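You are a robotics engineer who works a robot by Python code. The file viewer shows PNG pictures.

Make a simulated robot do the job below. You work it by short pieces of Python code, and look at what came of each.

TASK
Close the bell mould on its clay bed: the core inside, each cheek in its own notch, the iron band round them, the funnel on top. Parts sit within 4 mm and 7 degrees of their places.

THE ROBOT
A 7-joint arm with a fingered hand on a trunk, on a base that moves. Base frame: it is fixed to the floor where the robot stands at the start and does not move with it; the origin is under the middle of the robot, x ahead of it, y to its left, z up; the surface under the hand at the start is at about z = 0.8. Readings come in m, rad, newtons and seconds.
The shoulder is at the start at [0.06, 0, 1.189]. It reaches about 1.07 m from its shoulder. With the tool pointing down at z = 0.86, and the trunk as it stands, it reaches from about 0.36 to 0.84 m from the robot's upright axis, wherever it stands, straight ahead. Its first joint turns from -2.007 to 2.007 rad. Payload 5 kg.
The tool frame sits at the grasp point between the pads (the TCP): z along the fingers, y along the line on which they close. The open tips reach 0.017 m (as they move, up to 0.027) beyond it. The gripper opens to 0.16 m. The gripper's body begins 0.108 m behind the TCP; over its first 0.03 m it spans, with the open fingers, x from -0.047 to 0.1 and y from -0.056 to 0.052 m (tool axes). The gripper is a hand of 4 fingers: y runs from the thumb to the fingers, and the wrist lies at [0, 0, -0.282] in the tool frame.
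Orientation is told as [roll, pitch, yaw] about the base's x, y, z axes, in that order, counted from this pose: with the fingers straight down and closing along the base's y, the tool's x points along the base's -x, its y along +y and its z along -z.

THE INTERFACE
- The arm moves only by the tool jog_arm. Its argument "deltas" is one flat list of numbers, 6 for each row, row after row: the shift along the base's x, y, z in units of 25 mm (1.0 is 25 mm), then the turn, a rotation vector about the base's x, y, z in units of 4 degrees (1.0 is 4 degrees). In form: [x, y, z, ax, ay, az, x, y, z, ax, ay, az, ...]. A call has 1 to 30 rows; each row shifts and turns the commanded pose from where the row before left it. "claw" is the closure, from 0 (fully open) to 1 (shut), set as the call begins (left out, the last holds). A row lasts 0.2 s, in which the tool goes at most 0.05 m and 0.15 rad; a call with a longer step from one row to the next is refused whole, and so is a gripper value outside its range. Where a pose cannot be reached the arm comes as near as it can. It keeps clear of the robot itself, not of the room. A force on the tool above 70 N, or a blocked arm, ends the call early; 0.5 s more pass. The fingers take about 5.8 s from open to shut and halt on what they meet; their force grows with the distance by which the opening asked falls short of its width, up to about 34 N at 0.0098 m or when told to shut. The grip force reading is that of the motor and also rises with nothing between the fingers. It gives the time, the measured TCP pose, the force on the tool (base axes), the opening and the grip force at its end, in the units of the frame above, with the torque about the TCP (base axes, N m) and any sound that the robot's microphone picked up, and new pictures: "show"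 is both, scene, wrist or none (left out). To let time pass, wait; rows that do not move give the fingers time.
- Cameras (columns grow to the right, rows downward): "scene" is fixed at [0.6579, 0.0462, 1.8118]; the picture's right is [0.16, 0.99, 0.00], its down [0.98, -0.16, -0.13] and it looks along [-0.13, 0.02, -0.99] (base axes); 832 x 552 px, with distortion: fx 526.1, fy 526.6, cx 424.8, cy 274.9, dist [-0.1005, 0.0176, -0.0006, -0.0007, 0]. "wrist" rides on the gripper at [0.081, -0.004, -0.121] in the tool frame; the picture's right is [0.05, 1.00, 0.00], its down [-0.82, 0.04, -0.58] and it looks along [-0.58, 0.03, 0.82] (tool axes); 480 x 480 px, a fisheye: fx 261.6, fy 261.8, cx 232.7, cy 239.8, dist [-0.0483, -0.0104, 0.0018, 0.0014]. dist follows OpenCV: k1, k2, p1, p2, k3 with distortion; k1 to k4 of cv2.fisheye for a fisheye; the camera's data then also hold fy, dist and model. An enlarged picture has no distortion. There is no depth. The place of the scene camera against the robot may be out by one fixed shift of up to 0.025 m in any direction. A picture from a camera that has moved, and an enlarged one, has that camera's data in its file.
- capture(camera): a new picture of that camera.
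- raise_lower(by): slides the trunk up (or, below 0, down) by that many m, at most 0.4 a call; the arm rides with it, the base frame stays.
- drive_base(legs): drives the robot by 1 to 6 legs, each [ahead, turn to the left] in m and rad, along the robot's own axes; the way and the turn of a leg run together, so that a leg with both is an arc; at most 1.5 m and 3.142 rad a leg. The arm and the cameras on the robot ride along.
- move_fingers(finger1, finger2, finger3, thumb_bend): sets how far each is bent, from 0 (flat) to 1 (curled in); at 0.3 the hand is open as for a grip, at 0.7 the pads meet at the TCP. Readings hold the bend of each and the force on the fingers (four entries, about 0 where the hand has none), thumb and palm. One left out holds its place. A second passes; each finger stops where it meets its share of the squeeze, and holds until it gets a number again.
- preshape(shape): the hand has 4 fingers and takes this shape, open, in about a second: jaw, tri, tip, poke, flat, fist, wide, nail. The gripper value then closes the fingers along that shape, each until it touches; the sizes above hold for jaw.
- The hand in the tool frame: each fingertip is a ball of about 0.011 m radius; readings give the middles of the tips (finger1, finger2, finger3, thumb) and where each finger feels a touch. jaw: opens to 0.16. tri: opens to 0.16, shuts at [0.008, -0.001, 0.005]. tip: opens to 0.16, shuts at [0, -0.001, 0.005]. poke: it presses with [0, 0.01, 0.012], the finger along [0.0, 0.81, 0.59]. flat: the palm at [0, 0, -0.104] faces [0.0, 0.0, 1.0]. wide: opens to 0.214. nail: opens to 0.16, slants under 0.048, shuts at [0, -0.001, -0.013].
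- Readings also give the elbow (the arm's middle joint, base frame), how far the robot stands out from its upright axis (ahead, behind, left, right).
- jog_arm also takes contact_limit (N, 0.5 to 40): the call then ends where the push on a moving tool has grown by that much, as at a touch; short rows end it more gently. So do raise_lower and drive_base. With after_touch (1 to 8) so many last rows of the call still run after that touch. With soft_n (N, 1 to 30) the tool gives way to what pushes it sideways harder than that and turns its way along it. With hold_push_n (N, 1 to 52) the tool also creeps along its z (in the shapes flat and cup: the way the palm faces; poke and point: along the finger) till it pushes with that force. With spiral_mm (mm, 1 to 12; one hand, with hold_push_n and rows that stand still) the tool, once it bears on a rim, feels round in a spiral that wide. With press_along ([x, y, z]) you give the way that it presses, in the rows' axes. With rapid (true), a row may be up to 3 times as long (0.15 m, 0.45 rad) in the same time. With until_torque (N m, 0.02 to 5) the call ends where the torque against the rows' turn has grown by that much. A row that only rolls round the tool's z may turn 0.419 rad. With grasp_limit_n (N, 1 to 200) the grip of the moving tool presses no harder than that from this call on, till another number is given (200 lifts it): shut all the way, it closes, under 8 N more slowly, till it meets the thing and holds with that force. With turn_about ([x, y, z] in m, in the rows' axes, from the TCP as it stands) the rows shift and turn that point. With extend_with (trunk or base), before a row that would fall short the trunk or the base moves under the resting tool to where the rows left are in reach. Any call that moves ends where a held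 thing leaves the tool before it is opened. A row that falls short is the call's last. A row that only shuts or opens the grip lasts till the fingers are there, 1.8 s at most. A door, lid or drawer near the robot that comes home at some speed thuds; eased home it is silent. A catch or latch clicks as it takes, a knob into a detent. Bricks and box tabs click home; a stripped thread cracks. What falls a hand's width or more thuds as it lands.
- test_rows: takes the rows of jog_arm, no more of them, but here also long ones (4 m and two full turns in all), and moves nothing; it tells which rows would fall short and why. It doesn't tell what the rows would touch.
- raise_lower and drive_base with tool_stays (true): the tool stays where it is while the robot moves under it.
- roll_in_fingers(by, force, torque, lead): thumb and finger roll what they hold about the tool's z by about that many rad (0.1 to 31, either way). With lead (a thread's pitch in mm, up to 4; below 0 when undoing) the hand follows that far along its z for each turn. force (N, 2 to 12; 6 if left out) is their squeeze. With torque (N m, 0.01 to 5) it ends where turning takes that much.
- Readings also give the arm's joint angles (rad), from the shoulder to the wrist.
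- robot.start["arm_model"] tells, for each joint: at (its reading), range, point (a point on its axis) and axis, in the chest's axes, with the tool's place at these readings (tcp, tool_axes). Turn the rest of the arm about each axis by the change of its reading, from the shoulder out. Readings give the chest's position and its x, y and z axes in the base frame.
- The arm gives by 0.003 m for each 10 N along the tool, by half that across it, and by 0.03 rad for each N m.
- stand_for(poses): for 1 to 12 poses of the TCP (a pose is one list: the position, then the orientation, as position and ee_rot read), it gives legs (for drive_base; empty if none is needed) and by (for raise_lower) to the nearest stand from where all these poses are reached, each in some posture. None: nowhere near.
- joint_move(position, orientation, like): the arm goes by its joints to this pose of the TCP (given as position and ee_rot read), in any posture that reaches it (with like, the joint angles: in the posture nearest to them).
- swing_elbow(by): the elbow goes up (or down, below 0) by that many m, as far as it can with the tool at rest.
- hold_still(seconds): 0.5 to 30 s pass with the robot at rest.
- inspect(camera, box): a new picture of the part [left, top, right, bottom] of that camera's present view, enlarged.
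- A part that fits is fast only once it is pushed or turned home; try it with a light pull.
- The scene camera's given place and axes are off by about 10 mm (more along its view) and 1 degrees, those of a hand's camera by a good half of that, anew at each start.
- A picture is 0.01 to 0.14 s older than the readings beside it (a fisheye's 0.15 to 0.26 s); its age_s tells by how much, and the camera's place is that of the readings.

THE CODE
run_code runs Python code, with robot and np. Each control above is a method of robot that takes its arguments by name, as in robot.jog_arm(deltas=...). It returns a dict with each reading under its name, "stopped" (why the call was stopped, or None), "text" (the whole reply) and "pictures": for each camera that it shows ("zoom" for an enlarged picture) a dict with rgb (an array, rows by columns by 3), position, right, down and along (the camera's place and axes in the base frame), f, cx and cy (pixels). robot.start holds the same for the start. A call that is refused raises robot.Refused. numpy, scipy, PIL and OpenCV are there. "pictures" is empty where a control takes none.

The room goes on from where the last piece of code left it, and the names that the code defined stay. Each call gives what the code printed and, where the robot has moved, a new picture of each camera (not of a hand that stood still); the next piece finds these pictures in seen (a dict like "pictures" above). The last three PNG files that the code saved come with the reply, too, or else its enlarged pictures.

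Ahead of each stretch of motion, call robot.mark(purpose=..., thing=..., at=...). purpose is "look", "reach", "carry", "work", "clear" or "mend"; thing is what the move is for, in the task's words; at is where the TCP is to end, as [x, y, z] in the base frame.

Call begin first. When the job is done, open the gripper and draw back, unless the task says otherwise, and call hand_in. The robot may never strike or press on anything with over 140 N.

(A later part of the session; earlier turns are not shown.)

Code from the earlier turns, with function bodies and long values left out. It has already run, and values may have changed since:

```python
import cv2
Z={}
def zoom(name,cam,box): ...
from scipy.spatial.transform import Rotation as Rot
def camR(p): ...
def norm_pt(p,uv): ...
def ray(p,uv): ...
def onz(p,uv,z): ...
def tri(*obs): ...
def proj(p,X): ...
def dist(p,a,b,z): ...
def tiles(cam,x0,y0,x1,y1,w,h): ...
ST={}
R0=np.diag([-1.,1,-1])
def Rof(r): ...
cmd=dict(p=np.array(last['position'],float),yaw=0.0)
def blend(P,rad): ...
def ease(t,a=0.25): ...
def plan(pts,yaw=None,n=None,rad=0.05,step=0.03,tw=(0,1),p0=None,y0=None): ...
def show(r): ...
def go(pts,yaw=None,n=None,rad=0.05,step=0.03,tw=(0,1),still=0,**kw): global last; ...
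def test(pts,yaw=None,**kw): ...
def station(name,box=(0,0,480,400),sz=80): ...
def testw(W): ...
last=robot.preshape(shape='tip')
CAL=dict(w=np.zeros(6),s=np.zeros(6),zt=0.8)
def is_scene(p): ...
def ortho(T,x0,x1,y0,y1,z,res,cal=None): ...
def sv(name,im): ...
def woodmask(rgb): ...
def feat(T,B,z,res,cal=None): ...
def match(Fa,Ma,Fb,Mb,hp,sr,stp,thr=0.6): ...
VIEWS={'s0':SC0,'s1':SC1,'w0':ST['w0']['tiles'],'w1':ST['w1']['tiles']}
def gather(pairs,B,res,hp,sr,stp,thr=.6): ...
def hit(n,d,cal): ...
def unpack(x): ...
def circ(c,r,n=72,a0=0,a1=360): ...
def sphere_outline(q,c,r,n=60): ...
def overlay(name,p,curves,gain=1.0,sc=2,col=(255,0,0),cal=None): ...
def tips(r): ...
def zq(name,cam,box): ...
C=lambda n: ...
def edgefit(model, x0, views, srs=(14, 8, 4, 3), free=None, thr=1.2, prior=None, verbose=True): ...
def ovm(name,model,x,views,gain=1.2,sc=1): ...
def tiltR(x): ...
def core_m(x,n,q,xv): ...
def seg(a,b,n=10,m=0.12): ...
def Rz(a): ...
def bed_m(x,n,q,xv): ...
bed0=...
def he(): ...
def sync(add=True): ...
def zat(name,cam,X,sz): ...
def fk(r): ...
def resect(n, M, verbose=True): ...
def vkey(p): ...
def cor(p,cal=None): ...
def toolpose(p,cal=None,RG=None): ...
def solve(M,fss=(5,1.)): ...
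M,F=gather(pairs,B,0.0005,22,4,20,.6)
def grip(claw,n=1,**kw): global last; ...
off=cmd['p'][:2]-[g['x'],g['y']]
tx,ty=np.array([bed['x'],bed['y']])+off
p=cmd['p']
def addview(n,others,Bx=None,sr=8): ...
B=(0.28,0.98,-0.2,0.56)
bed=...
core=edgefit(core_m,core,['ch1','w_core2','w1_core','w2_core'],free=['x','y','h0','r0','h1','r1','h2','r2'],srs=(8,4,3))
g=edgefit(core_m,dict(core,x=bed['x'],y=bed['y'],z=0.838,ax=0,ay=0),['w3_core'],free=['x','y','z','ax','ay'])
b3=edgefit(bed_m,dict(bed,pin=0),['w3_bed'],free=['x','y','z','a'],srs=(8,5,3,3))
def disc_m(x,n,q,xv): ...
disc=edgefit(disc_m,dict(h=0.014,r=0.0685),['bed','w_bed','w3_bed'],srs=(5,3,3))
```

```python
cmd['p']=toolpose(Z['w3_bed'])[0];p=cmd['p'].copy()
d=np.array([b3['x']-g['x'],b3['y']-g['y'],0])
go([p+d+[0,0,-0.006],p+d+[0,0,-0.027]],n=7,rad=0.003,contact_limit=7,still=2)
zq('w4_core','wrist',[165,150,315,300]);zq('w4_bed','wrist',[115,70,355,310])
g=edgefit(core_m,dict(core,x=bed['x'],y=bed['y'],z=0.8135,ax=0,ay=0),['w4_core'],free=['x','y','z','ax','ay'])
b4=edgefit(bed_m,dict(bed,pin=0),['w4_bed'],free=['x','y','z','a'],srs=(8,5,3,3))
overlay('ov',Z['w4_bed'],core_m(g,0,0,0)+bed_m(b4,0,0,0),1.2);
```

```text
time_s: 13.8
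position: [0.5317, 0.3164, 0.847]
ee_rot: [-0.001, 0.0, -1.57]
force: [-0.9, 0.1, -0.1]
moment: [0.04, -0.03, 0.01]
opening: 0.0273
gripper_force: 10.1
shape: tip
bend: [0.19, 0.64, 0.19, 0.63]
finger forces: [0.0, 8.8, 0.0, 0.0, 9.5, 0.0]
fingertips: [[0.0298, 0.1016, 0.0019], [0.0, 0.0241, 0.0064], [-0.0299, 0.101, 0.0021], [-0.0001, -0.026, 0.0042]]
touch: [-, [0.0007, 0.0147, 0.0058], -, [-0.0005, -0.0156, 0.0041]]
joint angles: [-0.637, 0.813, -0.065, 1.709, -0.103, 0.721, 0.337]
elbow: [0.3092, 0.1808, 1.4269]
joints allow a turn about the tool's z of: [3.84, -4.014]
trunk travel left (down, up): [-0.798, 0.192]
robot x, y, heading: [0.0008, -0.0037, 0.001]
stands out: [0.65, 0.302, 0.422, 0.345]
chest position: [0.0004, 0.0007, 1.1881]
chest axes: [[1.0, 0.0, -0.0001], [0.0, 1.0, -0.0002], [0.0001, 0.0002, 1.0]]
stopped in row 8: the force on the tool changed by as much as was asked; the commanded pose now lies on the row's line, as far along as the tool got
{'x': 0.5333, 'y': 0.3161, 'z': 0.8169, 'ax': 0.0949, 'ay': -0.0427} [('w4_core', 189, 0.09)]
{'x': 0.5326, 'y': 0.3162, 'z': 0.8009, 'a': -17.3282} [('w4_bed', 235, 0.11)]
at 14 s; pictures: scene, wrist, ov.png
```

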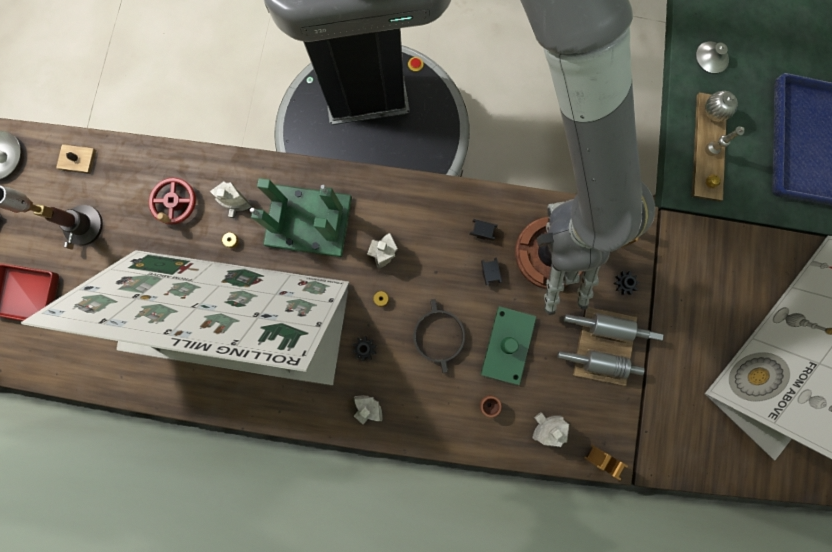

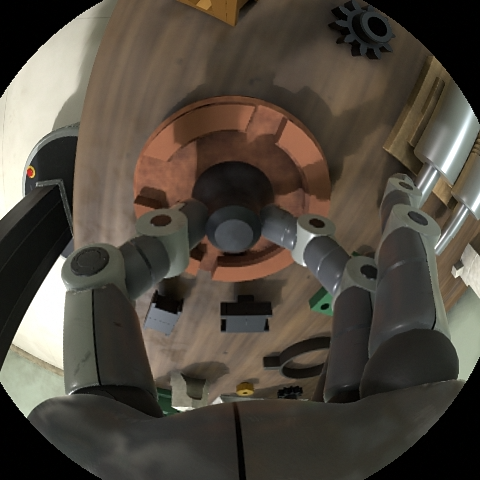

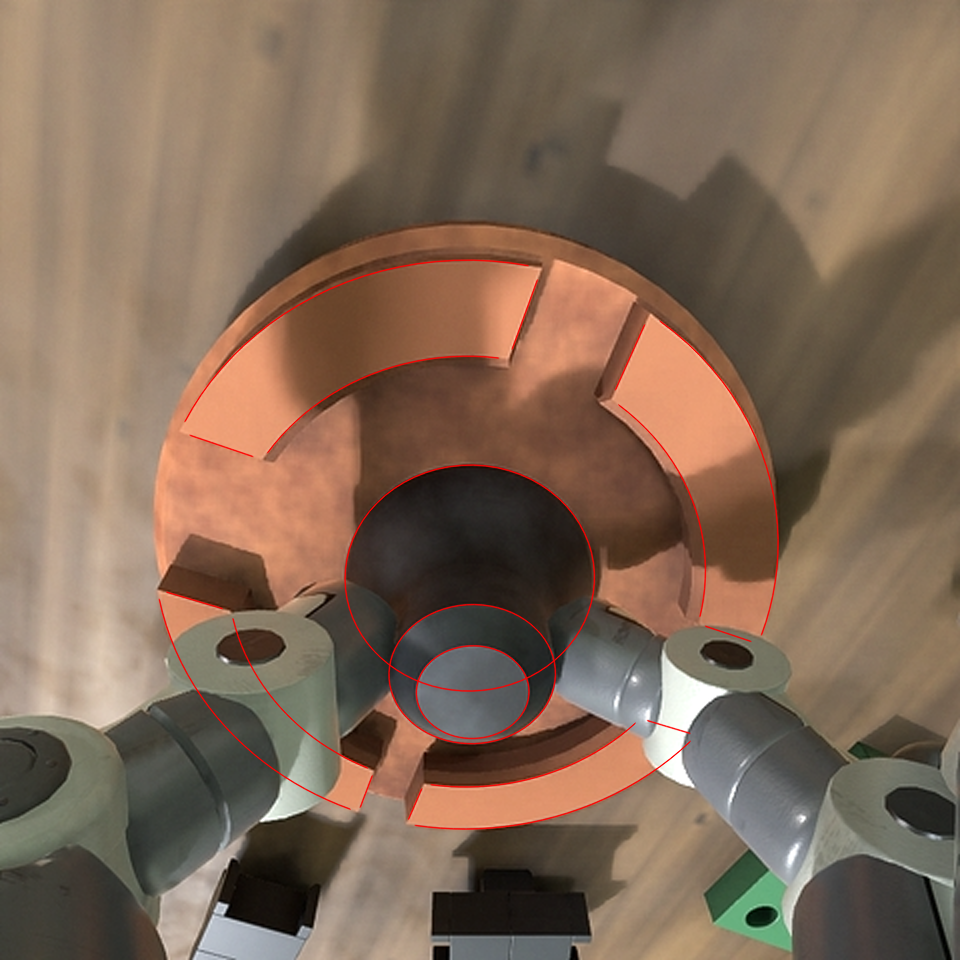

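```python
def on_plane(q,uv,P0,n):
    o,d=ray(q,uv);d=d[0];return o+d*((np.array(P0)-o)@n)/(d@n)
q=C('w4_bed');o=np.array([b4['x'],b4['y'],b4['z']])
for k,s,uv in [(2,1,(191,534)),(2,1,(254,554)),(1,-1,(636,301)),(1,-1,(598,392))]:
    R=Rz(b4['a']+90*k);X=on_plane(q,np.array(uv)/2,o+R@[0,s*bed['w%d'%k]/2,0],R[:,1]);print(k,R.T@(X-o),np.hypot(*(X-o)[:2]))
# cheek model
def cheek_m(x,n,q,xv):
    o=np.array([x['x'],x['y'],x['z']]);R=tiltR(x)@Rz(x['a']);A=x['ah'];H=x['H'];out=[]
    cl=(tiltR(xv)@Rz(xv['a'])).T@(q['position']-[xv['x'],xv['y'],xv['z']])
    P=lambda r,a,z:[r*np.cos(np.radians(a)),r*np.sin(np.radians(a)),z]
    out+=[circ([0,0,H],x['rt'],30,-A+2,A-2),circ([0,0,H],x['rh'],10,-A+5,A-5)]
    for s in (-1,1):
        out.append(seg(P(x['rh'],s*A,H),P(x['rt'],s*A,H),20,.05))
        if cl@P(1,s*135,0)>0.01:
            out+=[seg(P(x['rt'],s*A,H),P(x['rm'],s*A,x['hl']),12),seg(P(x['rl'],s*A,x['hl']),P(x['rb'],s*A,0),8),seg(P(x['rm'],s*A,x['hl']),P(x['rl'],s*A,x['hl']),4,.2),seg(P(x['rb'],s*A,0),P(.029,s*A,0),8)]
    out.append(circ([0,0,x['hl']],x['rl'],30,-A+2,A-2))
    # keep only ledge points that face the camera
    aa=np.linspace(-43,43,30);vis=np.array([cl@P(1,a,0)-0.046>-0.1*cl[2] for a in aa])
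    out[-1]=out[-1][vis]
    if vis.sum()<2: out.pop()
    k=x['kw']/2;c=x['kr'];h=x['kh']
    sq=[(c-k,-k),(c+k,-k),(c+k,k),(c-k,k)];nr=[(0,-1),(1,0),(0,1),(-1,0)]
    for i in range(4):
        if (cl[:2]-[0.029,0])@nr[i]<0.007: out.append(seg(sq[i]+(h,),sq[(i+1)%4]+(h,),8,.2))
    if cl[0]>0.02:
        w=x['w']/2;e=x['ke'];h=x['keh']
        if cl[0]<0.064: out.append(seg((e,-w,h),(e,w,h),8,.2))
        else: out.append(seg((e,-w,0.0005),(e,w,0.0005),8,.2))
        for s in(-1,1):
            hh=h if s*cl[1]<xv['w']/2 else 0.0005
            out.append(seg((0.052,s*w,hh),(e,s*w,hh),6,.15))
    return [o+c@R.T for c in out]
CH=dict(ah=44.5,H=.0605,rt=.040,rh=.0085,rm=.041,rl=.0462,rb=.0462,hl=.0215,kw=.0135,kr=.029,kh=.080,ke=.063,keh=.0115,z=CAL['zt'])
def cheek_init(view,uvL,uvR,uvh,w,z=None):
    z=CAL['zt'] if z is None else z
    q=C(view);a,b,h=[onz(q,u,z+CH['H']) for u in (uvL,uvR,uvh)];m=(a+b)/2;t=b-a;nrm=np.array([-t[1],t[0],0]);nrm/=np.linalg.norm(nrm)
    if nrm@(m-h)<0: nrm=-nrm
    c=m-nrm*CH['rt']*np.cos(np.radians(CH['ah']))
    return dict(CH,x=c[0],y=c[1],z=z,a=np.degrees(np.arctan2(nrm[1],nrm[0])),w=w)
c1=cheek_init('s1_ch1',(462,111),(358,398),(520,290),.030)
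c1=edgefit(cheek_m,c1,['s1_ch1','w_core','w1_ch1'],free=['x','y','a'],srs=(10,6))
c1=edgefit(cheek_m,c1,['s1_ch1','w_core','w1_ch1'],free=[k for k in c1 if k!='z'],srs=(12,8,5,3),prior={k:.002 for k in CH if k!='ah'})
ovm('ov',cheek_m,c1,['s1_ch1','w_core','w1_ch1'],1.0)
```

```text
2 [ 0.0626  0.0169 -0.0017] 0.06480553920920819
2 [ 0.0476  0.0169 -0.0015] 0.050554803579717256
1 [ 0.0636 -0.0099  0.0143] 0.06440925145492626
1 [ 0.0473 -0.0099  0.0155] 0.0482935971584602
{'x': 0.4963, 'y': 0.0331, 'a': -117.984} [('s1_ch1', 123, 0.85), ('w_core', 142, 0.6), ('w1_ch1', 151, 1.77)]
{'ah': 44.9018, 'H': 0.0601, 'rt': 0.0399, 'rh': 0.0087, 'rm': 0.0425, 'rl': 0.0465, 'rb': 0.0465, 'hl': 0.0218, 'kw': 0.0133, 'kr': 0.0321, 'kh': 0.0781, 'ke': 0.061, 'keh': 0.0115, 'x': 0.4962, 'y': 0.033, 'a': -117.9874, 'w': 0.0299} [('s1_ch1', 130, 0.16), ('w_core', 141, 0.08), ('w1_ch1', 152, 0.19)]
at 14 s; pictures: ov.png
```

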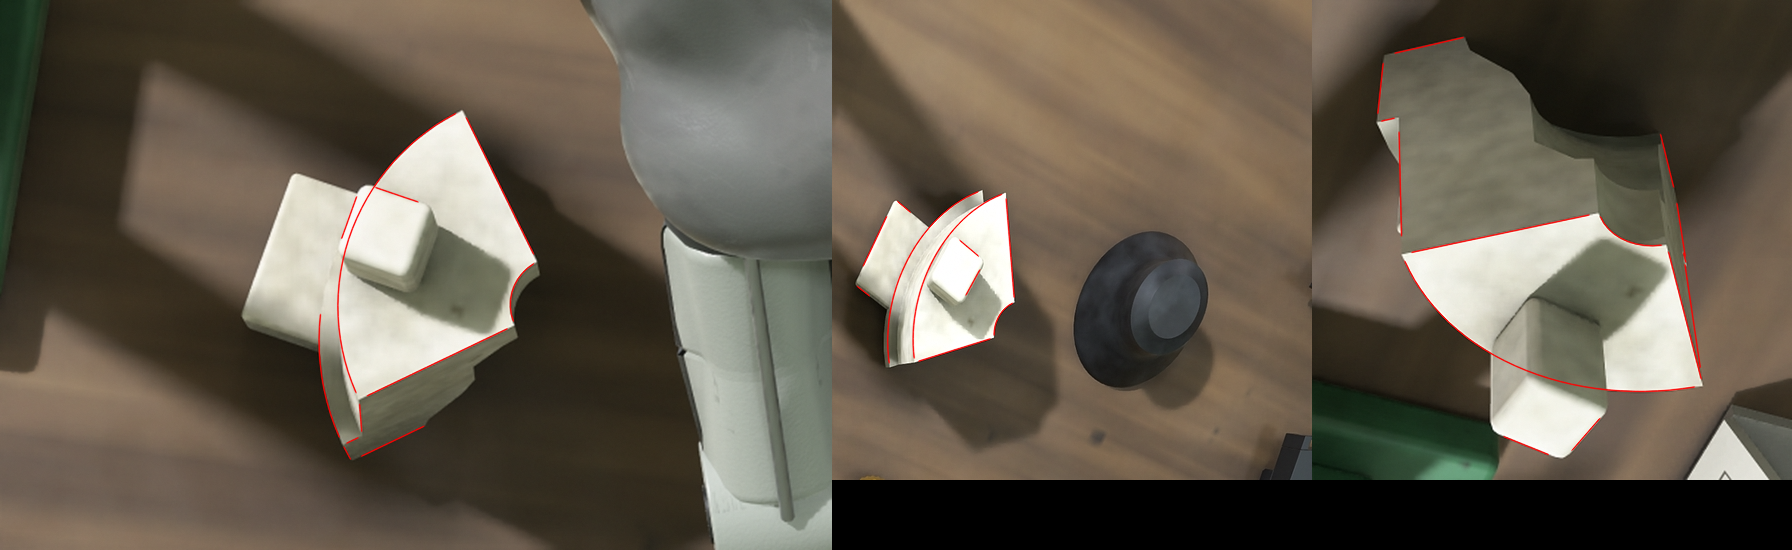

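```python
CH.update({k:c1[k] for k in CH})
c2=cheek_init('ch2',(282,177),(503,369),(470,182),.023)
c2=edgefit(cheek_m,c2,['ch2','w_ch2'],free=['x','y','a','w','kr'],srs=(10,6,3))
c3=cheek_init('ch3',(358,402),(580,223),(535,398),.016)
c3=edgefit(cheek_m,c3,['ch3'],free=['x','y','a','w','kr'],srs=(10,6,3))
c4=cheek_init('s1_ch4',(226,201),(508,245),(390,125),.009)
c4=edgefit(cheek_m,c4,['s1_ch4'],free=['x','y','a','w','kr'],srs=(10,6,3))
def knob(c,h=None): return np.array([c['x'],c['y'],c['z']])+tiltR(c)@Rz(c['a'])@[c['kr'],0,c['kh'] if h is None else h]
for c in (c1,c2,c3,c4): print(knob(c),c['a'])
sv('ov',np.concatenate([overlay(None,Z[n],cheek_m(c,n,C(n),c),1,1)[:,150:700] for n,c in (('ch2',c2),('ch3',c3),('s1_ch4',c4))],1))
print('post front right',tri((C('s1_mill'),(687,290)),(C('w_mill'),(405,191)),(C('w1_mill'),(299,305))))
print('stud back right',tri((C('s1_mill'),(695,160)),(C('w_mill'),(413,30))))
print('stud front left',tri((C('s1_mill'),(433,242)),(C('w_mill'),(213,76))))
for zz in (0.91,0.92): print('post back left',onz(C('s1_mill'),[(457,127),(452,159),(492,163),(498,131)],zz))
print('wheel handle',tri((C('s1_mill'),(83,262)),(C('w_mill'),(38,55))))
print('sign top',tri((C('s1'),(307,371)),(C('w0'),(345/2.5,753/2.5))))
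print('sign bottom',onz(C('w0'),(528/2.5,224/2.5),.803),onz(C('s0'),(135,251),.803))
print('sign top left',onz(C('s0'),(22,324),1.05))
zq('s4_hand','scene',[520,130,700,330]);sv('b',Z['s4_hand']['rgb'])
```

```text
{'x': 0.7399, 'y': -0.0426, 'a': -48.7553, 'w': 0.023, 'kr': 0.032} [('ch2', 162, 0.23), ('w_ch2', 116, 0.2)]
{'x': 0.8787, 'y': 0.2662, 'a': -151.8935, 'w': 0.0159, 'kr': 0.0322} [('ch3', 141, 0.21)]
{'x': 0.3094, 'y': -0.2574, 'a': -17.6175, 'w': 0.0087, 'kr': 0.0318} [('s1_ch4', 162, 0.24)]
[0.4811 0.0047 0.8778] -117.98735387580348
[ 0.761  -0.0667  0.8778] -48.75528836694992
[0.8503 0.251  0.8778] -151.89352432961482
[ 0.3397 -0.267   0.8778] -17.617492825851926
post front right (array([ 0.439 , -0.0866,  0.9368]), [0.0005, 0.0007, 0.0005])
stud back right (array([ 0.3902, -0.0708,  0.9696]), [0.0001, 0.0001])
stud front left (array([ 0.4077, -0.1893,  0.9656]), [0.0001, 0.0001])
post back left [[ 0.3375 -0.1874  0.91  ]
 [ 0.3526 -0.1916  0.91  ]
 [ 0.3574 -0.1733  0.91  ]
 [ 0.3425 -0.1687  0.91  ]]
post back left [[ 0.3412 -0.1848  0.92  ]
 [ 0.3561 -0.1889  0.92  ]
 [ 0.3609 -0.1709  0.92  ]
 [ 0.346  -0.1662  0.92  ]]
wheel handle (array([ 0.3597, -0.3888,  0.8627]), [0.0002, 0.0002])
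sign top (array([ 0.6718, -0.1138,  1.064 ]), [0.0004, 0.0004])
sign bottom [ 0.5254 -0.0702  0.803 ] [ 0.4014 -0.4733  0.803 ]
sign top left [ 0.5449 -0.527   1.05  ]
at 14 s; pictures: ov.png, b.png
```

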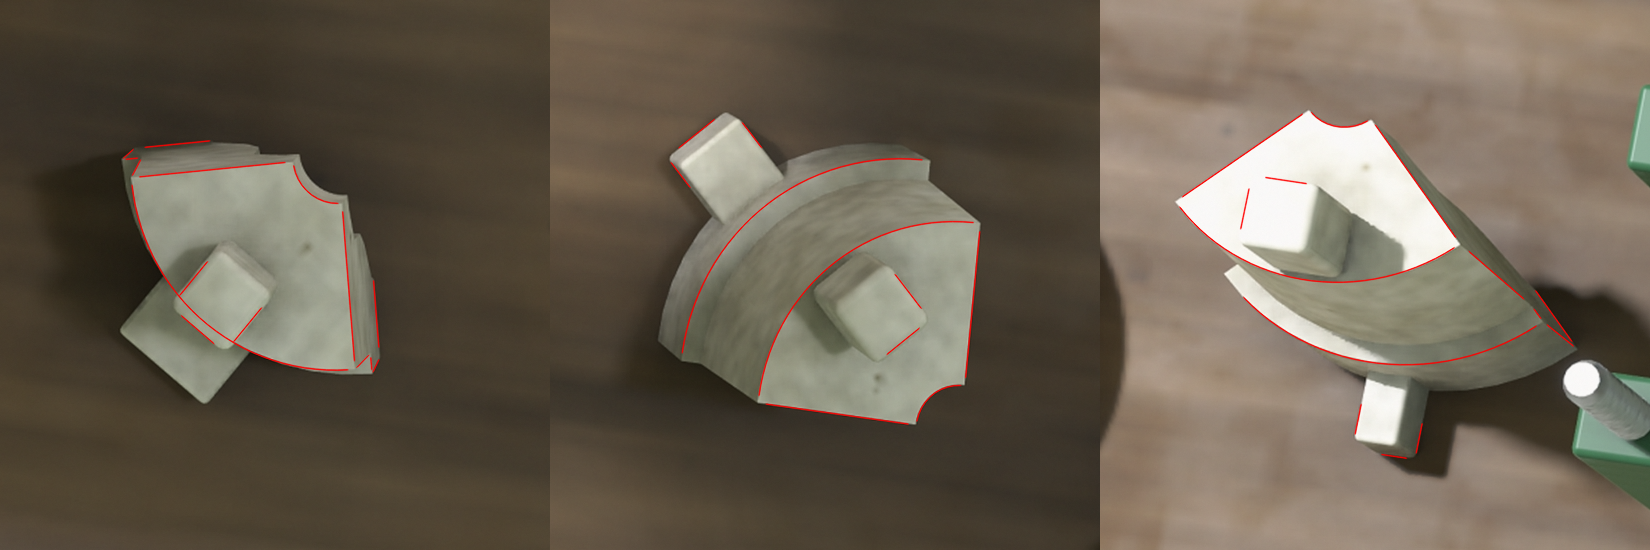

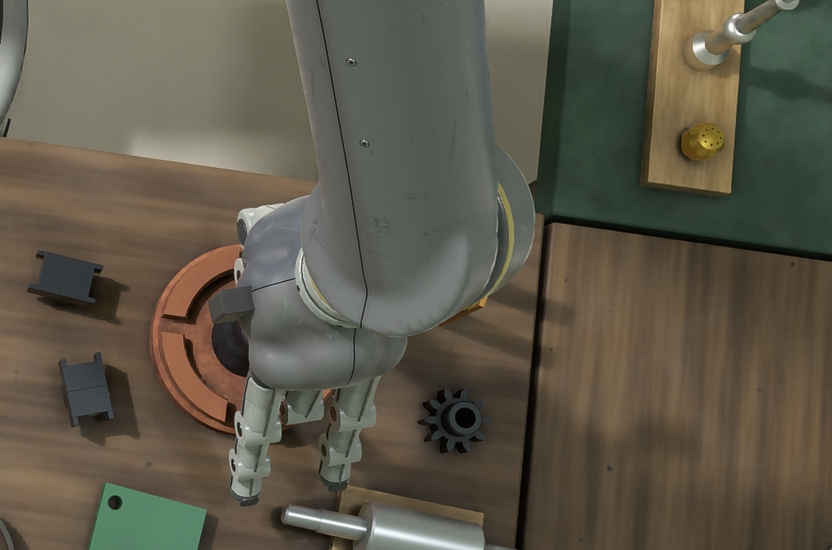

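```python
Z['w4']=seen['wrist'];q=C('w4');pos,Rt=toolpose(Z['w4'])
for n,uv,xx in [('thumb dist',(160,220),.016),('thumb mid',(89,263),.017),('f2 dist',(316,222),.014),('f2 mid',(369,272),.015),('f1 mid',(443,217),.045)]:
    print(n,Rt.T@(on_plane(q,uv,pos+Rt@[xx,0,0],Rt[:,0])-pos))
q=C('w1');pos,Rt=toolpose(Z['w1'])
for n,uv,xx in [('thumb dist 72mm',(124,221),.016),('thumb mid',(64,268),.017)]:
    print(n,Rt.T@(on_plane(q,uv,pos+Rt@[xx,0,0],Rt[:,0])-pos))
print('orange',tri((C('right'),(389,167)),(C('w_bed'),(434,323))))
print('orange2',onz(C('all'),[(621,494),(605,520),(661,518),(645,545)],0.885))
print('sign back corner',onz(C('s1'),(333,385),.80))
def virt(T,target,f,size=900):
    q=cor(T[0]);a=np.array(target)-q['position'];a/=np.linalg.norm(a);r=np.cross(a,[0,0,1]);r/=np.linalg.norm(r);d=np.cross(a,r)
    u,v=np.meshgrid(np.arange(size)-size/2,np.arange(size)-size/2);D=a+u[...,None]*r/f+v[...,None]*d/f
    out=np.zeros((size,size,3),np.uint8)
    for t in T:
        c=D@camR(cor(t));U=(c[...,0]/c[...,2]*t['f']+t['cx']).astype(np.float32);V=(c[...,1]/c[...,2]*t['f']+t['cy']).astype(np.float32)
        h,w=t['rgb'].shape[:2];k=(U>0)&(U<w-1)&(V>0)&(V<h-1)&(c[...,2]>0)
        out[k]=cv2.remap(t['rgb'],U,V,cv2.INTER_LINEAR)[k]
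    return dict(rgb=out,position=q['position'],right=r,down=d,along=a,f=f,cx=size/2,cy=size/2)
v1=virt(VIEWS['w1'],(0.63,-0.11,0.88),900,700);v3=virt(VIEWS['w3'],(0.63,-0.11,0.86),1200,700)
sv('a',np.concatenate([v1['rgb'],v3['rgb']],1)*1.3)
zq('s_sign','scene',[270,270,400,430]);sv('b',Z['s_sign']['rgb'])
```

```text
thumb dist [ 0.016  -0.0359 -0.0213]
thumb mid [ 0.017  -0.0583 -0.055 ]
f2 dist [ 0.014   0.0402 -0.0152]
f2 mid [ 0.015   0.0534 -0.0541]
f1 mid [ 0.045   0.0816 -0.0561]
thumb dist 72mm [ 0.016  -0.0539 -0.0226]
thumb mid [ 0.017  -0.0691 -0.0592]
orange (array([0.524 , 0.4383, 0.8753]), [0.007, 0.007])
orange2 [[0.894  0.326  0.885 ]
 [0.9138 0.3072 0.885 ]
 [0.9203 0.3574 0.885 ]
 [0.9408 0.3384 0.885 ]]
sign back corner [ 0.7105 -0.1265  0.8   ]
at 14 s; pictures: a.png, b.png
```

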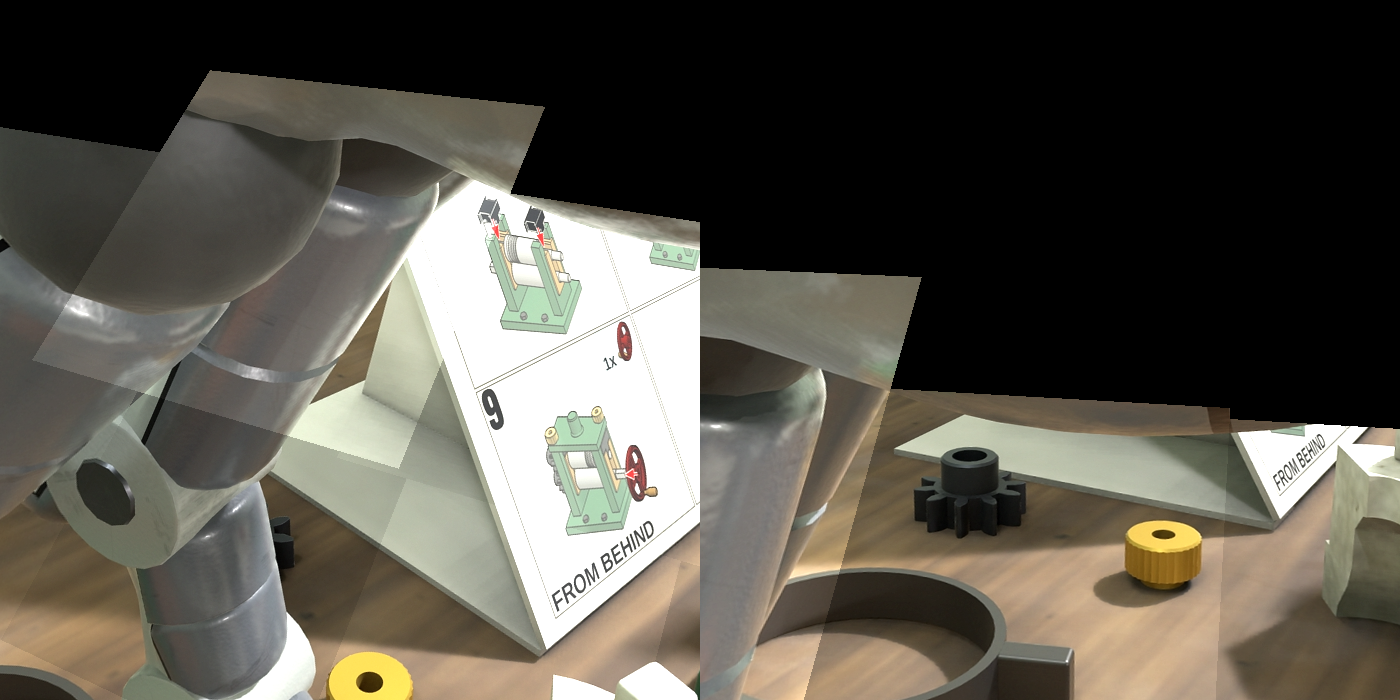

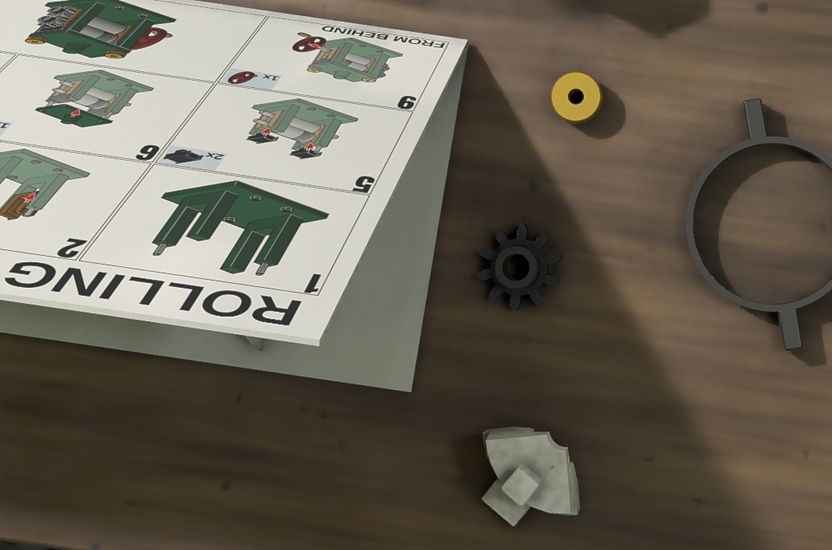

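```python
def xyz(c): return np.array([c['x'],c['y'],c['z']])
cmd['p']=toolpose(Z['w4_bed'])[0]+xyz(bed)-xyz(b4);p=cmd['p'].copy();print(p)
robot.mark(purpose='clear',thing='core',at=[float(p[0]),float(p[1]),0.9])
grip(0.74)
k=knob(c2)
robot.mark(purpose='reach',thing='cheek',at=[float(k[0]),float(k[1]),0.878])
go([(p[0],p[1],0.945),(k[0],k[1],0.945),(k[0],k[1],0.912)],c2['a'],n=20,rad=[0.06,0.03],still=1)
station('w5',box=(0,0,480,320));VIEWS['w5']=ST['w5']['tiles']
zat('w5_c','wrist',knob(c2,0.05),130)
addview('w5',['s0','s1','w0'])
def refit(c,views,free=('x','y','a'),**kw): return edgefit(cheek_m,dict(c,z=CAL['zt']) if 'z' not in free else c,views,free=list(free),**kw)
c2=refit(c2,['ch2','w_ch2']);c2w=refit(c2,['w5_c'],('x','y','z','a'))
zq('s5_bed','scene',[505,205,600,300])
bed['z']=CAL['zt'];bed=edgefit(bed_m,bed,['bed','w_bed','w3_bed'],free=['x','y','a'],srs=(5,3,3))
b5=edgefit(bed_m,bed,['s5_bed'],free=['x','y','a'],srs=(5,3,3))
g=edgefit(core_m,dict(core,x=bed['x'],y=bed['y'],z=CAL['zt']+.014),['s5_bed'],free=['x','y'])
ovm('ov',cheek_m,c2w,['w5_c'],1.2,2);sv('a',Z['s5_bed']['rgb'])
```

```text
[0.5332 0.3164 0.8465]
time_s: 15.3
position: [0.5317, 0.3166, 0.8468]
ee_rot: [-0.001, 0.0, -1.57]
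force: [-0.5, -0.7, -0.9]
mean force: [0.07, -0.21, 0.03]
moment: [0.02, 0.02, -0.02]
opening: 0.0411
gripper_force: 0.1
shape: tip
bend: [0.07, 0.6, 0.08, 0.6]
finger forces: [0.1, 0.0, 0.0, 0.0, 0.1, 0.0]
fingertips: [[0.0298, 0.1169, -0.0088], [0.0004, 0.0309, 0.0053], [-0.03, 0.117, -0.0082], [0.0, -0.0333, 0.0037]]
joint angles: [-0.637, 0.815, -0.066, 1.709, -0.103, 0.721, 0.337]
elbow: [0.3088, 0.1815, 1.4255]
joints allow a turn about the tool's z of: [3.84, -4.014]
trunk travel left (down, up): [-0.798, 0.192]
robot x, y, heading: [0.0008, -0.0037, 0.001]
stands out: [0.666, 0.302, 0.422, 0.345]
chest position: [0.0004, 0.0007, 1.1881]
chest axes: [[1.0, 0.0, -0.0001], [0.0, 1.0, -0.0002], [0.0001, 0.0002, 1.0]]
time_s: 20.0
position: [0.7583, -0.0657, 0.9139]
ee_rot: [0.014, -0.003, -0.804]
force: [-13.6, 4.0, 3.3]
moment: [0.19, -0.62, 1.39]
opening: 0.0411
gripper_force: 0.1
shape: tip
bend: [0.05, 0.6, 0.04, 0.6]
finger forces: [0.0, 0.0, 13.5, 0.0, 0.0, 0.1]
fingertips: [[0.0295, 0.1187, -0.0105], [0.0004, 0.0309, 0.0053], [-0.0304, 0.1224, -0.0118], [0.0, -0.0333, 0.0037]]
touch: [-, -, [-0.0367, 0.1337, -0.0078], -]
joint angles: [0.136, 0.988, 0.072, 1.141, -0.382, 1.176, -1.154]
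elbow: [0.4028, -0.0431, 1.3704]
joints allow a turn about the tool's z of: [5.061, -2.094]
trunk travel left (down, up): [-0.798, 0.192]
robot x, y, heading: [0.0008, -0.0037, 0.001]
stands out: [0.885, 0.302, 0.345, 0.345]
chest position: [-0.0009, 0.0009, 1.1885]
chest axes: [[1.0, -0.0001, 0.0013], [0.0001, 1.0, -0.0004], [-0.0013, 0.0004, 1.0]]
cam in tool [ 0.0817 -0.0036 -0.1213] [-0.5772  0.0307  0.816 ] [ 0.0518  0.9986 -0.001 ]
w [-0.0024  0.0034  0.0005 -0.0049  0.0052  0.0149] s [-0.0036  0.0025  0.0289 -0.0087  0.0105 -0.0055] zt 0.799651917792106 fkb [-0.0007 -0.0006  0.001 ] 
sd [0.0004 0.0007 0.0011 0.0005 0.0009 0.0012 0.0009 0.0011 0.0016 0.001  0.0009 0.0013 0.0012]
w0 [-0.1523 -0.3616 -0.3877 -0.1102  0.4044 -0.9194] [ 0.5888 -0.0385  1.0759]
w1 [-0.4846 -0.3002  0.4023 -0.3323 -0.1562  0.6356] [0.4732 0.0948 0.919 ]
w2 [ 0.3838 -0.4715 -1.2894  0.7469  0.6704  0.4976] [0.4861 0.0989 0.8318]
w3 [ 0.6503  0.649   1.7524 -0.1735  1.6014  0.8948] [0.531 0.318 0.871]
w5 [ 0.281  -0.1402 -0.6429  0.7391 -1.5104 -1.0263] [ 0.7585 -0.0655  0.9138]
{('s0', 'w0'): (1125, 0.22), ('s1', 'w0'): (981, 0.23), ('s0', 'w1'): (496, 0.23), ('s1', 'w1'): (346, 0.26), ('w0', 'w1'): (551, 0.38), ('s0', 'w2'): (264, 0.27), ('w1', 'w2'): (250, 0.16), ('w0', 'w2'): (264, 0.34), ('s0', 'w3'): (279, 0.38), ('s1', 'w3'): (273, 0.4), ('w0', 'w3'): (266, 0.48), ('w1', 'w3'): (163, 0.32), ('s0', 'w5'): (285, 0.23), ('s1', 'w5'): (373, 0.2), ('w0', 'w5'): (360, 0.25)}
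{'x': 0.7397, 'y': -0.0425, 'a': -48.7803} [('ch2', 162, 0.19), ('w_ch2', 116, 0.18)]
{'x': 0.7396, 'y': -0.0425, 'z': 0.7994, 'a': -48.8202} [('w5_c', 152, 0.14)]
{'x': 0.5321, 'y': 0.3166, 'a': -17.3203} [('bed', 244, 0.19), ('w_bed', 256, 0.12), ('w3_bed', 227, 0.22)]
{'x': 0.5321, 'y': 0.3166, 'a': -17.3237} [('s5_bed', 267, 0.21)]
{'x': 0.5325, 'y': 0.3171} [('s5_bed', 208, 0.16)]
at 20 s; pictures: scene, wrist, ov.png, a.png
```

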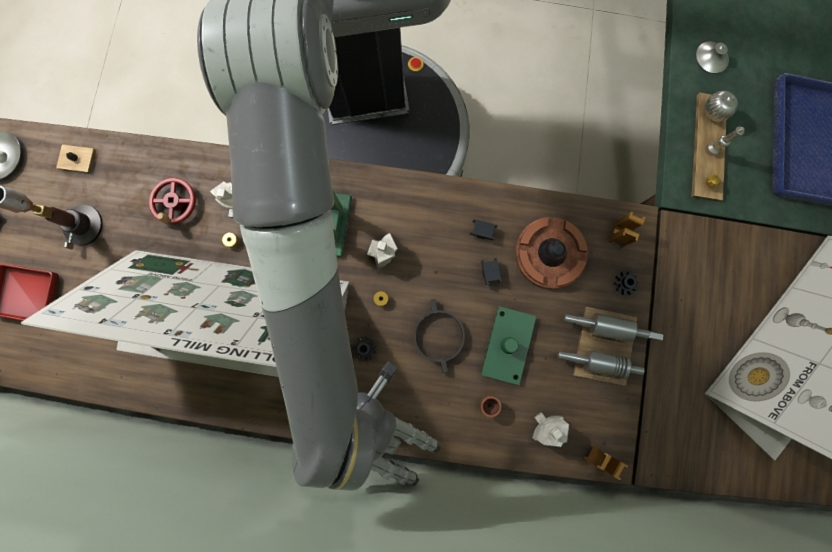

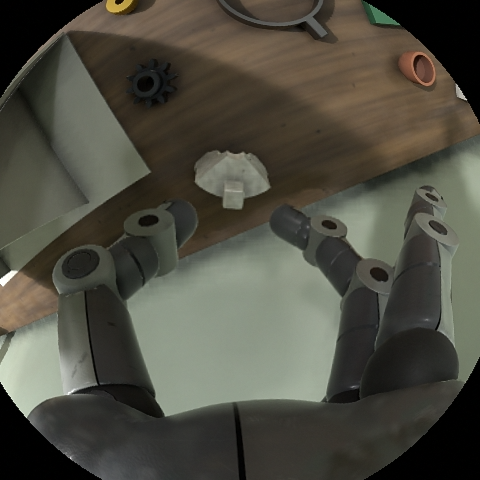

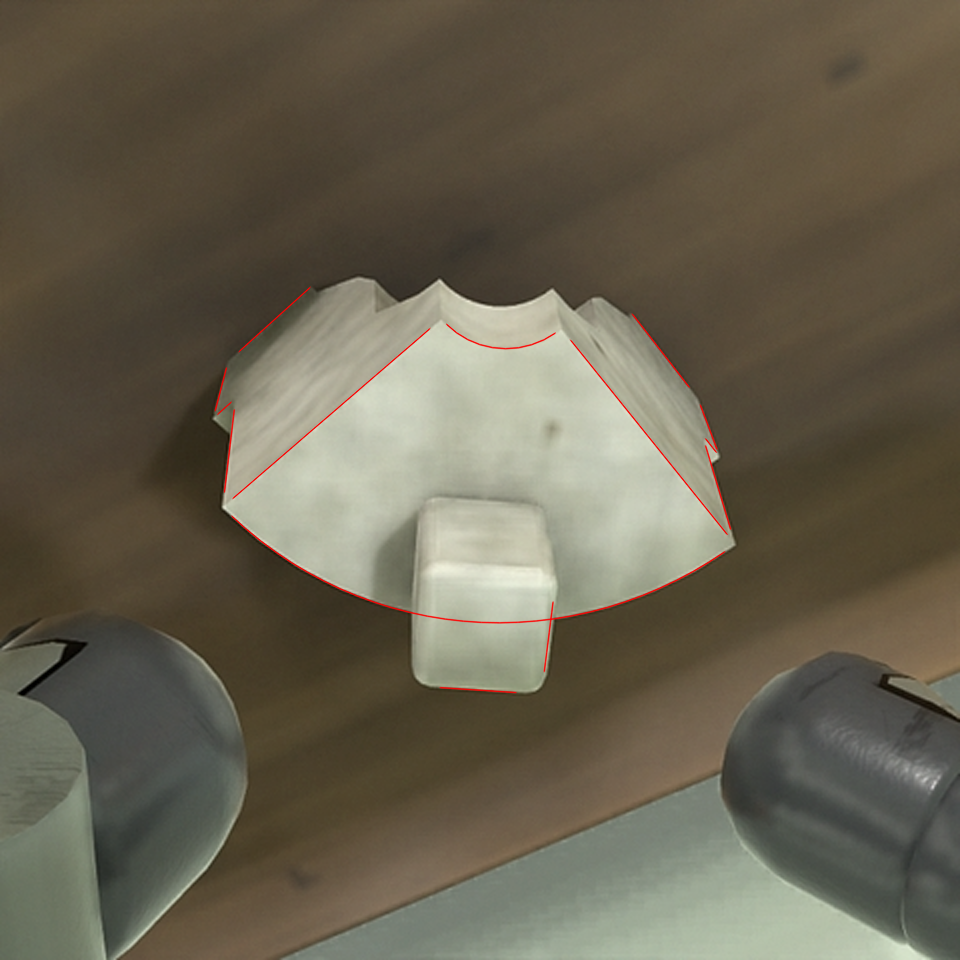

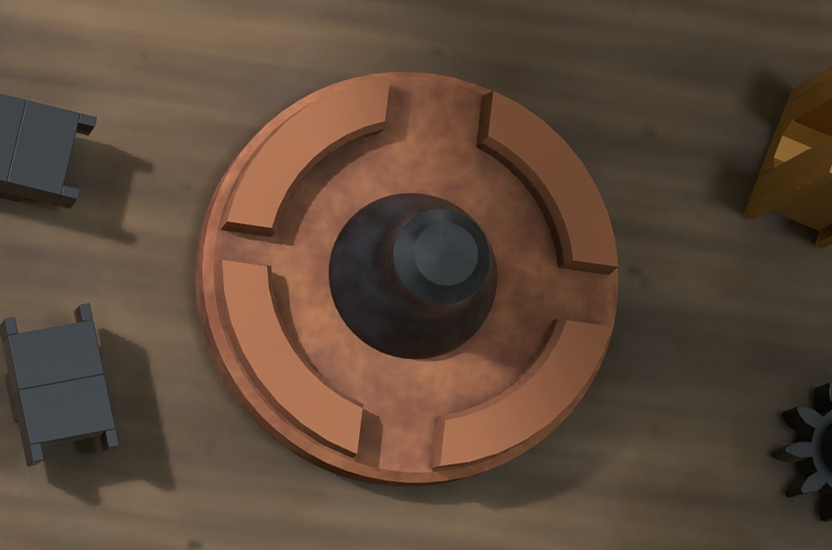

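```python
nW=np.array([np.cos(np.radians(-17.1)),np.sin(np.radians(-17.1)),0])
dW=nW@(np.array(last['position'])+Rof(last)@[-0.0367,0.1337,-0.0078]);print('wall',dW)
robot.mark(purpose='mend',thing='cheek',at=[float(v) for v in cmd['p']])
last=robot.move_fingers(finger1=0.42,finger3=0.42);print(last['text'])
zat('w6_c','wrist',knob(c2,0.05),130)
c2w=refit(c2,['w6_c'],('x','y','z','a'))
def toolin(view,fit,ref):
    pos,Rt=toolpose(Z[view]);pos=pos+xyz(ref)-xyz(fit);e=Rot.from_matrix(Rt@R0).as_euler('xyz',degrees=True);e[2]+=ref['a']-fit['a']
    print('tool',pos,e,'cmd',cmd);return pos,e
toolin('w6_c',c2w,c2);print(knob(c2))
```

```text
wall 0.8408699410440772
time_s: 21.3
position: [0.7587, -0.0648, 0.913]
ee_rot: [0.011, -0.004, -0.807]
force: [-8.5, 5.0, 4.0]
mean force: [-10.95, 4.77, 3.82]
moment: [0.17, -0.45, 1.2]
opening: 0.1249
gripper_force: 4.8
shape: fingers
bend: [0.2, 0.6, 0.06, 0.6]
finger forces: [0.1, 0.0, 10.2, 0.0, 0.1, 0.1]
fingertips: [[0.0298, 0.1034, 0.0005], [0.0004, 0.0309, 0.0053], [-0.0295, 0.1192, -0.0104], [0.0, -0.0333, 0.0037]]
touch: [-, -, [-0.0361, 0.1316, -0.0072], -]
joint angles: [0.134, 0.993, 0.07, 1.133, -0.384, 1.185, -1.152]
elbow: [0.4007, -0.0405, 1.3671]
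trunk travel left (down, up): [-0.798, 0.192]
robot x, y, heading: [0.0008, -0.0037, 0.001]
stands out: [0.884, 0.302, 0.345, 0.345]
chest position: [-0.0004, 0.0011, 1.1885]
chest axes: [[1.0, 0.0002, 0.0009], [-0.0002, 1.0, -0.0005], [-0.0009, 0.0005, 1.0]]
{'x': 0.7386, 'y': -0.0414, 'z': 0.8003, 'a': -48.9777} [('w6_c', 152, 0.18)]
tool [ 0.7598 -0.0647  0.9139] [  0.5966  -0.1825 -46.1002] cmd {'p': array([ 0.761 , -0.0667,  0.912 ]), 'yaw': -48.75528836694992}
[ 0.7608 -0.0666  0.8778]
at 21 s; pictures: scene, wrist, 221_zoom.png
```

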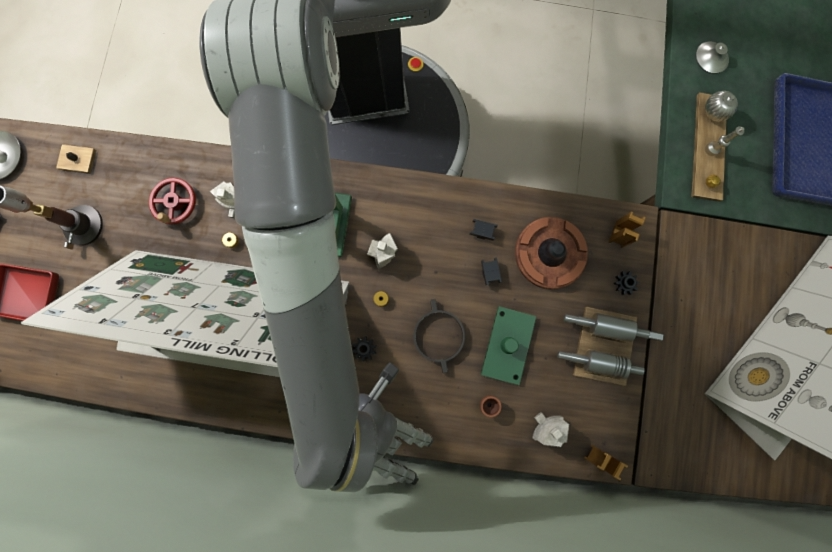

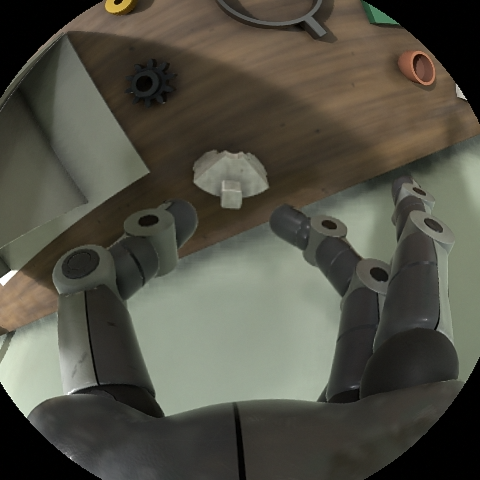

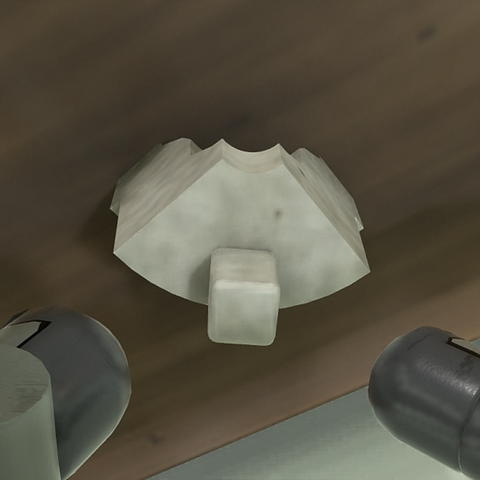

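```python
t=cmd['p']-0.012*nW
robot.mark(purpose='mend',thing='cheek',at=[float(v) for v in t])
go([t],n=3)
if last['bend'][2]<0.3:
    last=robot.move_fingers(finger1=0.42,finger3=0.42);print(last['text'])
```

```text
time_s: 22.4
position: [0.7503, -0.0637, 0.9116]
ee_rot: [0.001, 0.0, -0.851]
force: [-0.2, -0.6, 0.3]
moment: [-0.03, -0.01, -0.03]
opening: 0.1178
gripper_force: 0.0
shape: fingers
bend: [0.26, 0.6, 0.05, 0.6]
finger forces: [0.0, 0.0, 0.0, 0.0, 0.1, 0.0]
fingertips: [[0.0296, 0.0956, 0.0036], [0.0004, 0.0309, 0.0053], [-0.0301, 0.1199, -0.0116], [0.0, -0.0333, 0.0037]]
joint angles: [0.124, 0.972, 0.058, 1.176, -0.377, 1.168, -1.1]
elbow: [0.3996, -0.0418, 1.3736]
joints allow a turn about the tool's z of: [5.236, -2.094]
trunk travel left (down, up): [-0.798, 0.192]
robot x, y, heading: [0.0009, -0.0037, 0.001]
stands out: [0.878, 0.302, 0.345, 0.345]
chest position: [-0.0009, -0.0002, 1.1877]
chest axes: [[1.0, -0.0003, -0.0001], [0.0003, 1.0, 0.0001], [0.0001, -0.0001, 1.0]]
time_s: 23.7
position: [0.7502, -0.0633, 0.9117]
ee_rot: [0.001, 0.0, -0.853]
force: [-0.5, 0.1, -0.3]
mean force: [-0.01, 0.05, 0.0]
moment: [0.0, 0.01, -0.02]
opening: 0.112
gripper_force: 0.1
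shape: fingers
bend: [0.31, 0.6, 0.19, 0.6]
finger forces: [0.1, 0.0, 0.0, 0.0, 0.0, 0.0]
fingertips: [[0.0297, 0.0902, 0.0045], [0.0004, 0.0309, 0.0053], [-0.0294, 0.1043, 0.0008], [0.0, -0.0333, 0.0037]]
joint angles: [0.124, 0.972, 0.058, 1.176, -0.377, 1.169, -1.1]
elbow: [0.3998, -0.0392, 1.3727]
trunk travel left (down, up): [-0.798, 0.192]
robot x, y, heading: [0.0008, -0.0037, 0.001]
stands out: [0.866, 0.302, 0.345, 0.345]
chest position: [-0.001, -0.0001, 1.1877]
chest axes: [[1.0, 0.0, -0.0001], [0.0, 1.0, 0.0], [0.0001, 0.0, 1.0]]
at 24 s; pictures: scene, wrist
```

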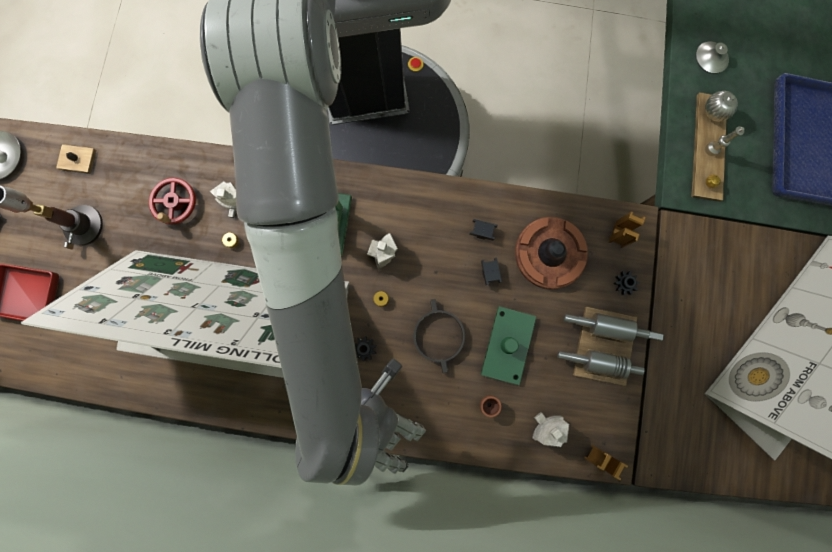

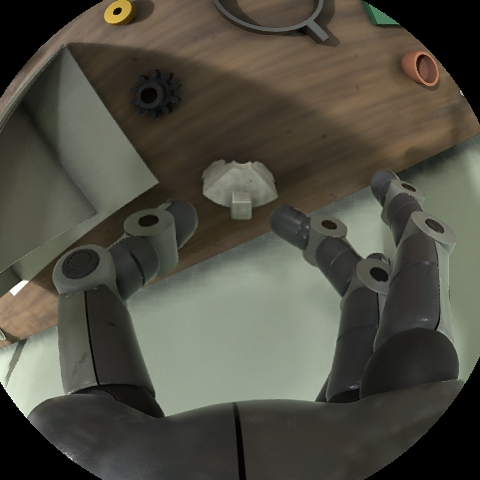

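```python
zat('w6_c','wrist',knob(c2,0.05),130)
c2w=refit(c2,['w6_c'],('x','y','z','a'))
pos,e=toolin('w6_c',c2w,c2);cmd['p']=pos;cmd['yaw']=float(e[2])
def ytool(yaw): return np.array([-np.sin(np.radians(yaw)),np.cos(np.radians(yaw)),0])
t=knob(c2,0.079)+0.0006*ytool(c2['a'])
robot.mark(purpose='reach',thing='cheek',at=[float(v) for v in t])
go([t+[0,0,0.012],t],c2['a'],n=7,rad=0.01,grasp_limit_n=15,contact_limit=6)
zat('w7_c','wrist',knob(c2,0.05),160)
c2w=refit(c2,['w7_c'],('x','y','z','a'))
pos,e=toolin('w7_c',c2w,c2)
ovm('ov',cheek_m,c2w,['w7_c'],1.2,2)
```

```text
{'x': 0.7401, 'y': -0.0416, 'z': 0.8003, 'a': -48.8204} [('w6_c', 153, 0.15)]
tool [ 0.7503 -0.0638  0.9116] [ -0.1198   0.1179 -48.7453] cmd {'p': array([ 0.7495, -0.0632,  0.912 ]), 'yaw': -48.75528836694992}
time_s: 25.9
position: [0.7607, -0.0662, 0.8795]
ee_rot: [0.001, 0.0, -0.853]
force: [0.6, 0.1, -0.1]
moment: [0.01, -0.02, -0.04]
opening: 0.0928
gripper_force: 0.0
shape: fingers
bend: [0.4, 0.6, 0.34, 0.6]
finger forces: [0.0, 0.0, 0.0, 0.0, 0.0, 0.0]
fingertips: [[0.0304, 0.0695, 0.0064], [0.0004, 0.0309, 0.0053], [-0.0299, 0.0831, 0.0077], [0.0, -0.0333, 0.0037]]
joint angles: [0.124, 1.052, 0.058, 1.107, -0.375, 1.155, -1.098]
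elbow: [0.4135, -0.0427, 1.3478]
joints allow a turn about the tool's z of: [4.887, -2.094]
trunk travel left (down, up): [-0.798, 0.192]
robot x, y, heading: [0.0008, -0.0037, 0.001]
stands out: [0.863, 0.302, 0.345, 0.345]
chest position: [-0.001, -0.0001, 1.1877]
chest axes: [[1.0, 0.0, -0.0001], [0.0, 1.0, 0.0], [0.0001, 0.0, 1.0]]
{'x': 0.7387, 'y': -0.0429, 'z': 0.8004, 'a': -48.8442} [('w7_c', 161, 0.16)]
tool [ 0.7621 -0.0665  0.8797] [ -0.059    0.1602 -48.8261] cmd {'p': array([ 0.7612, -0.0662,  0.8787]), 'yaw': -48.7803005067439}
at 26 s; pictures: scene, wrist, ov.png
```

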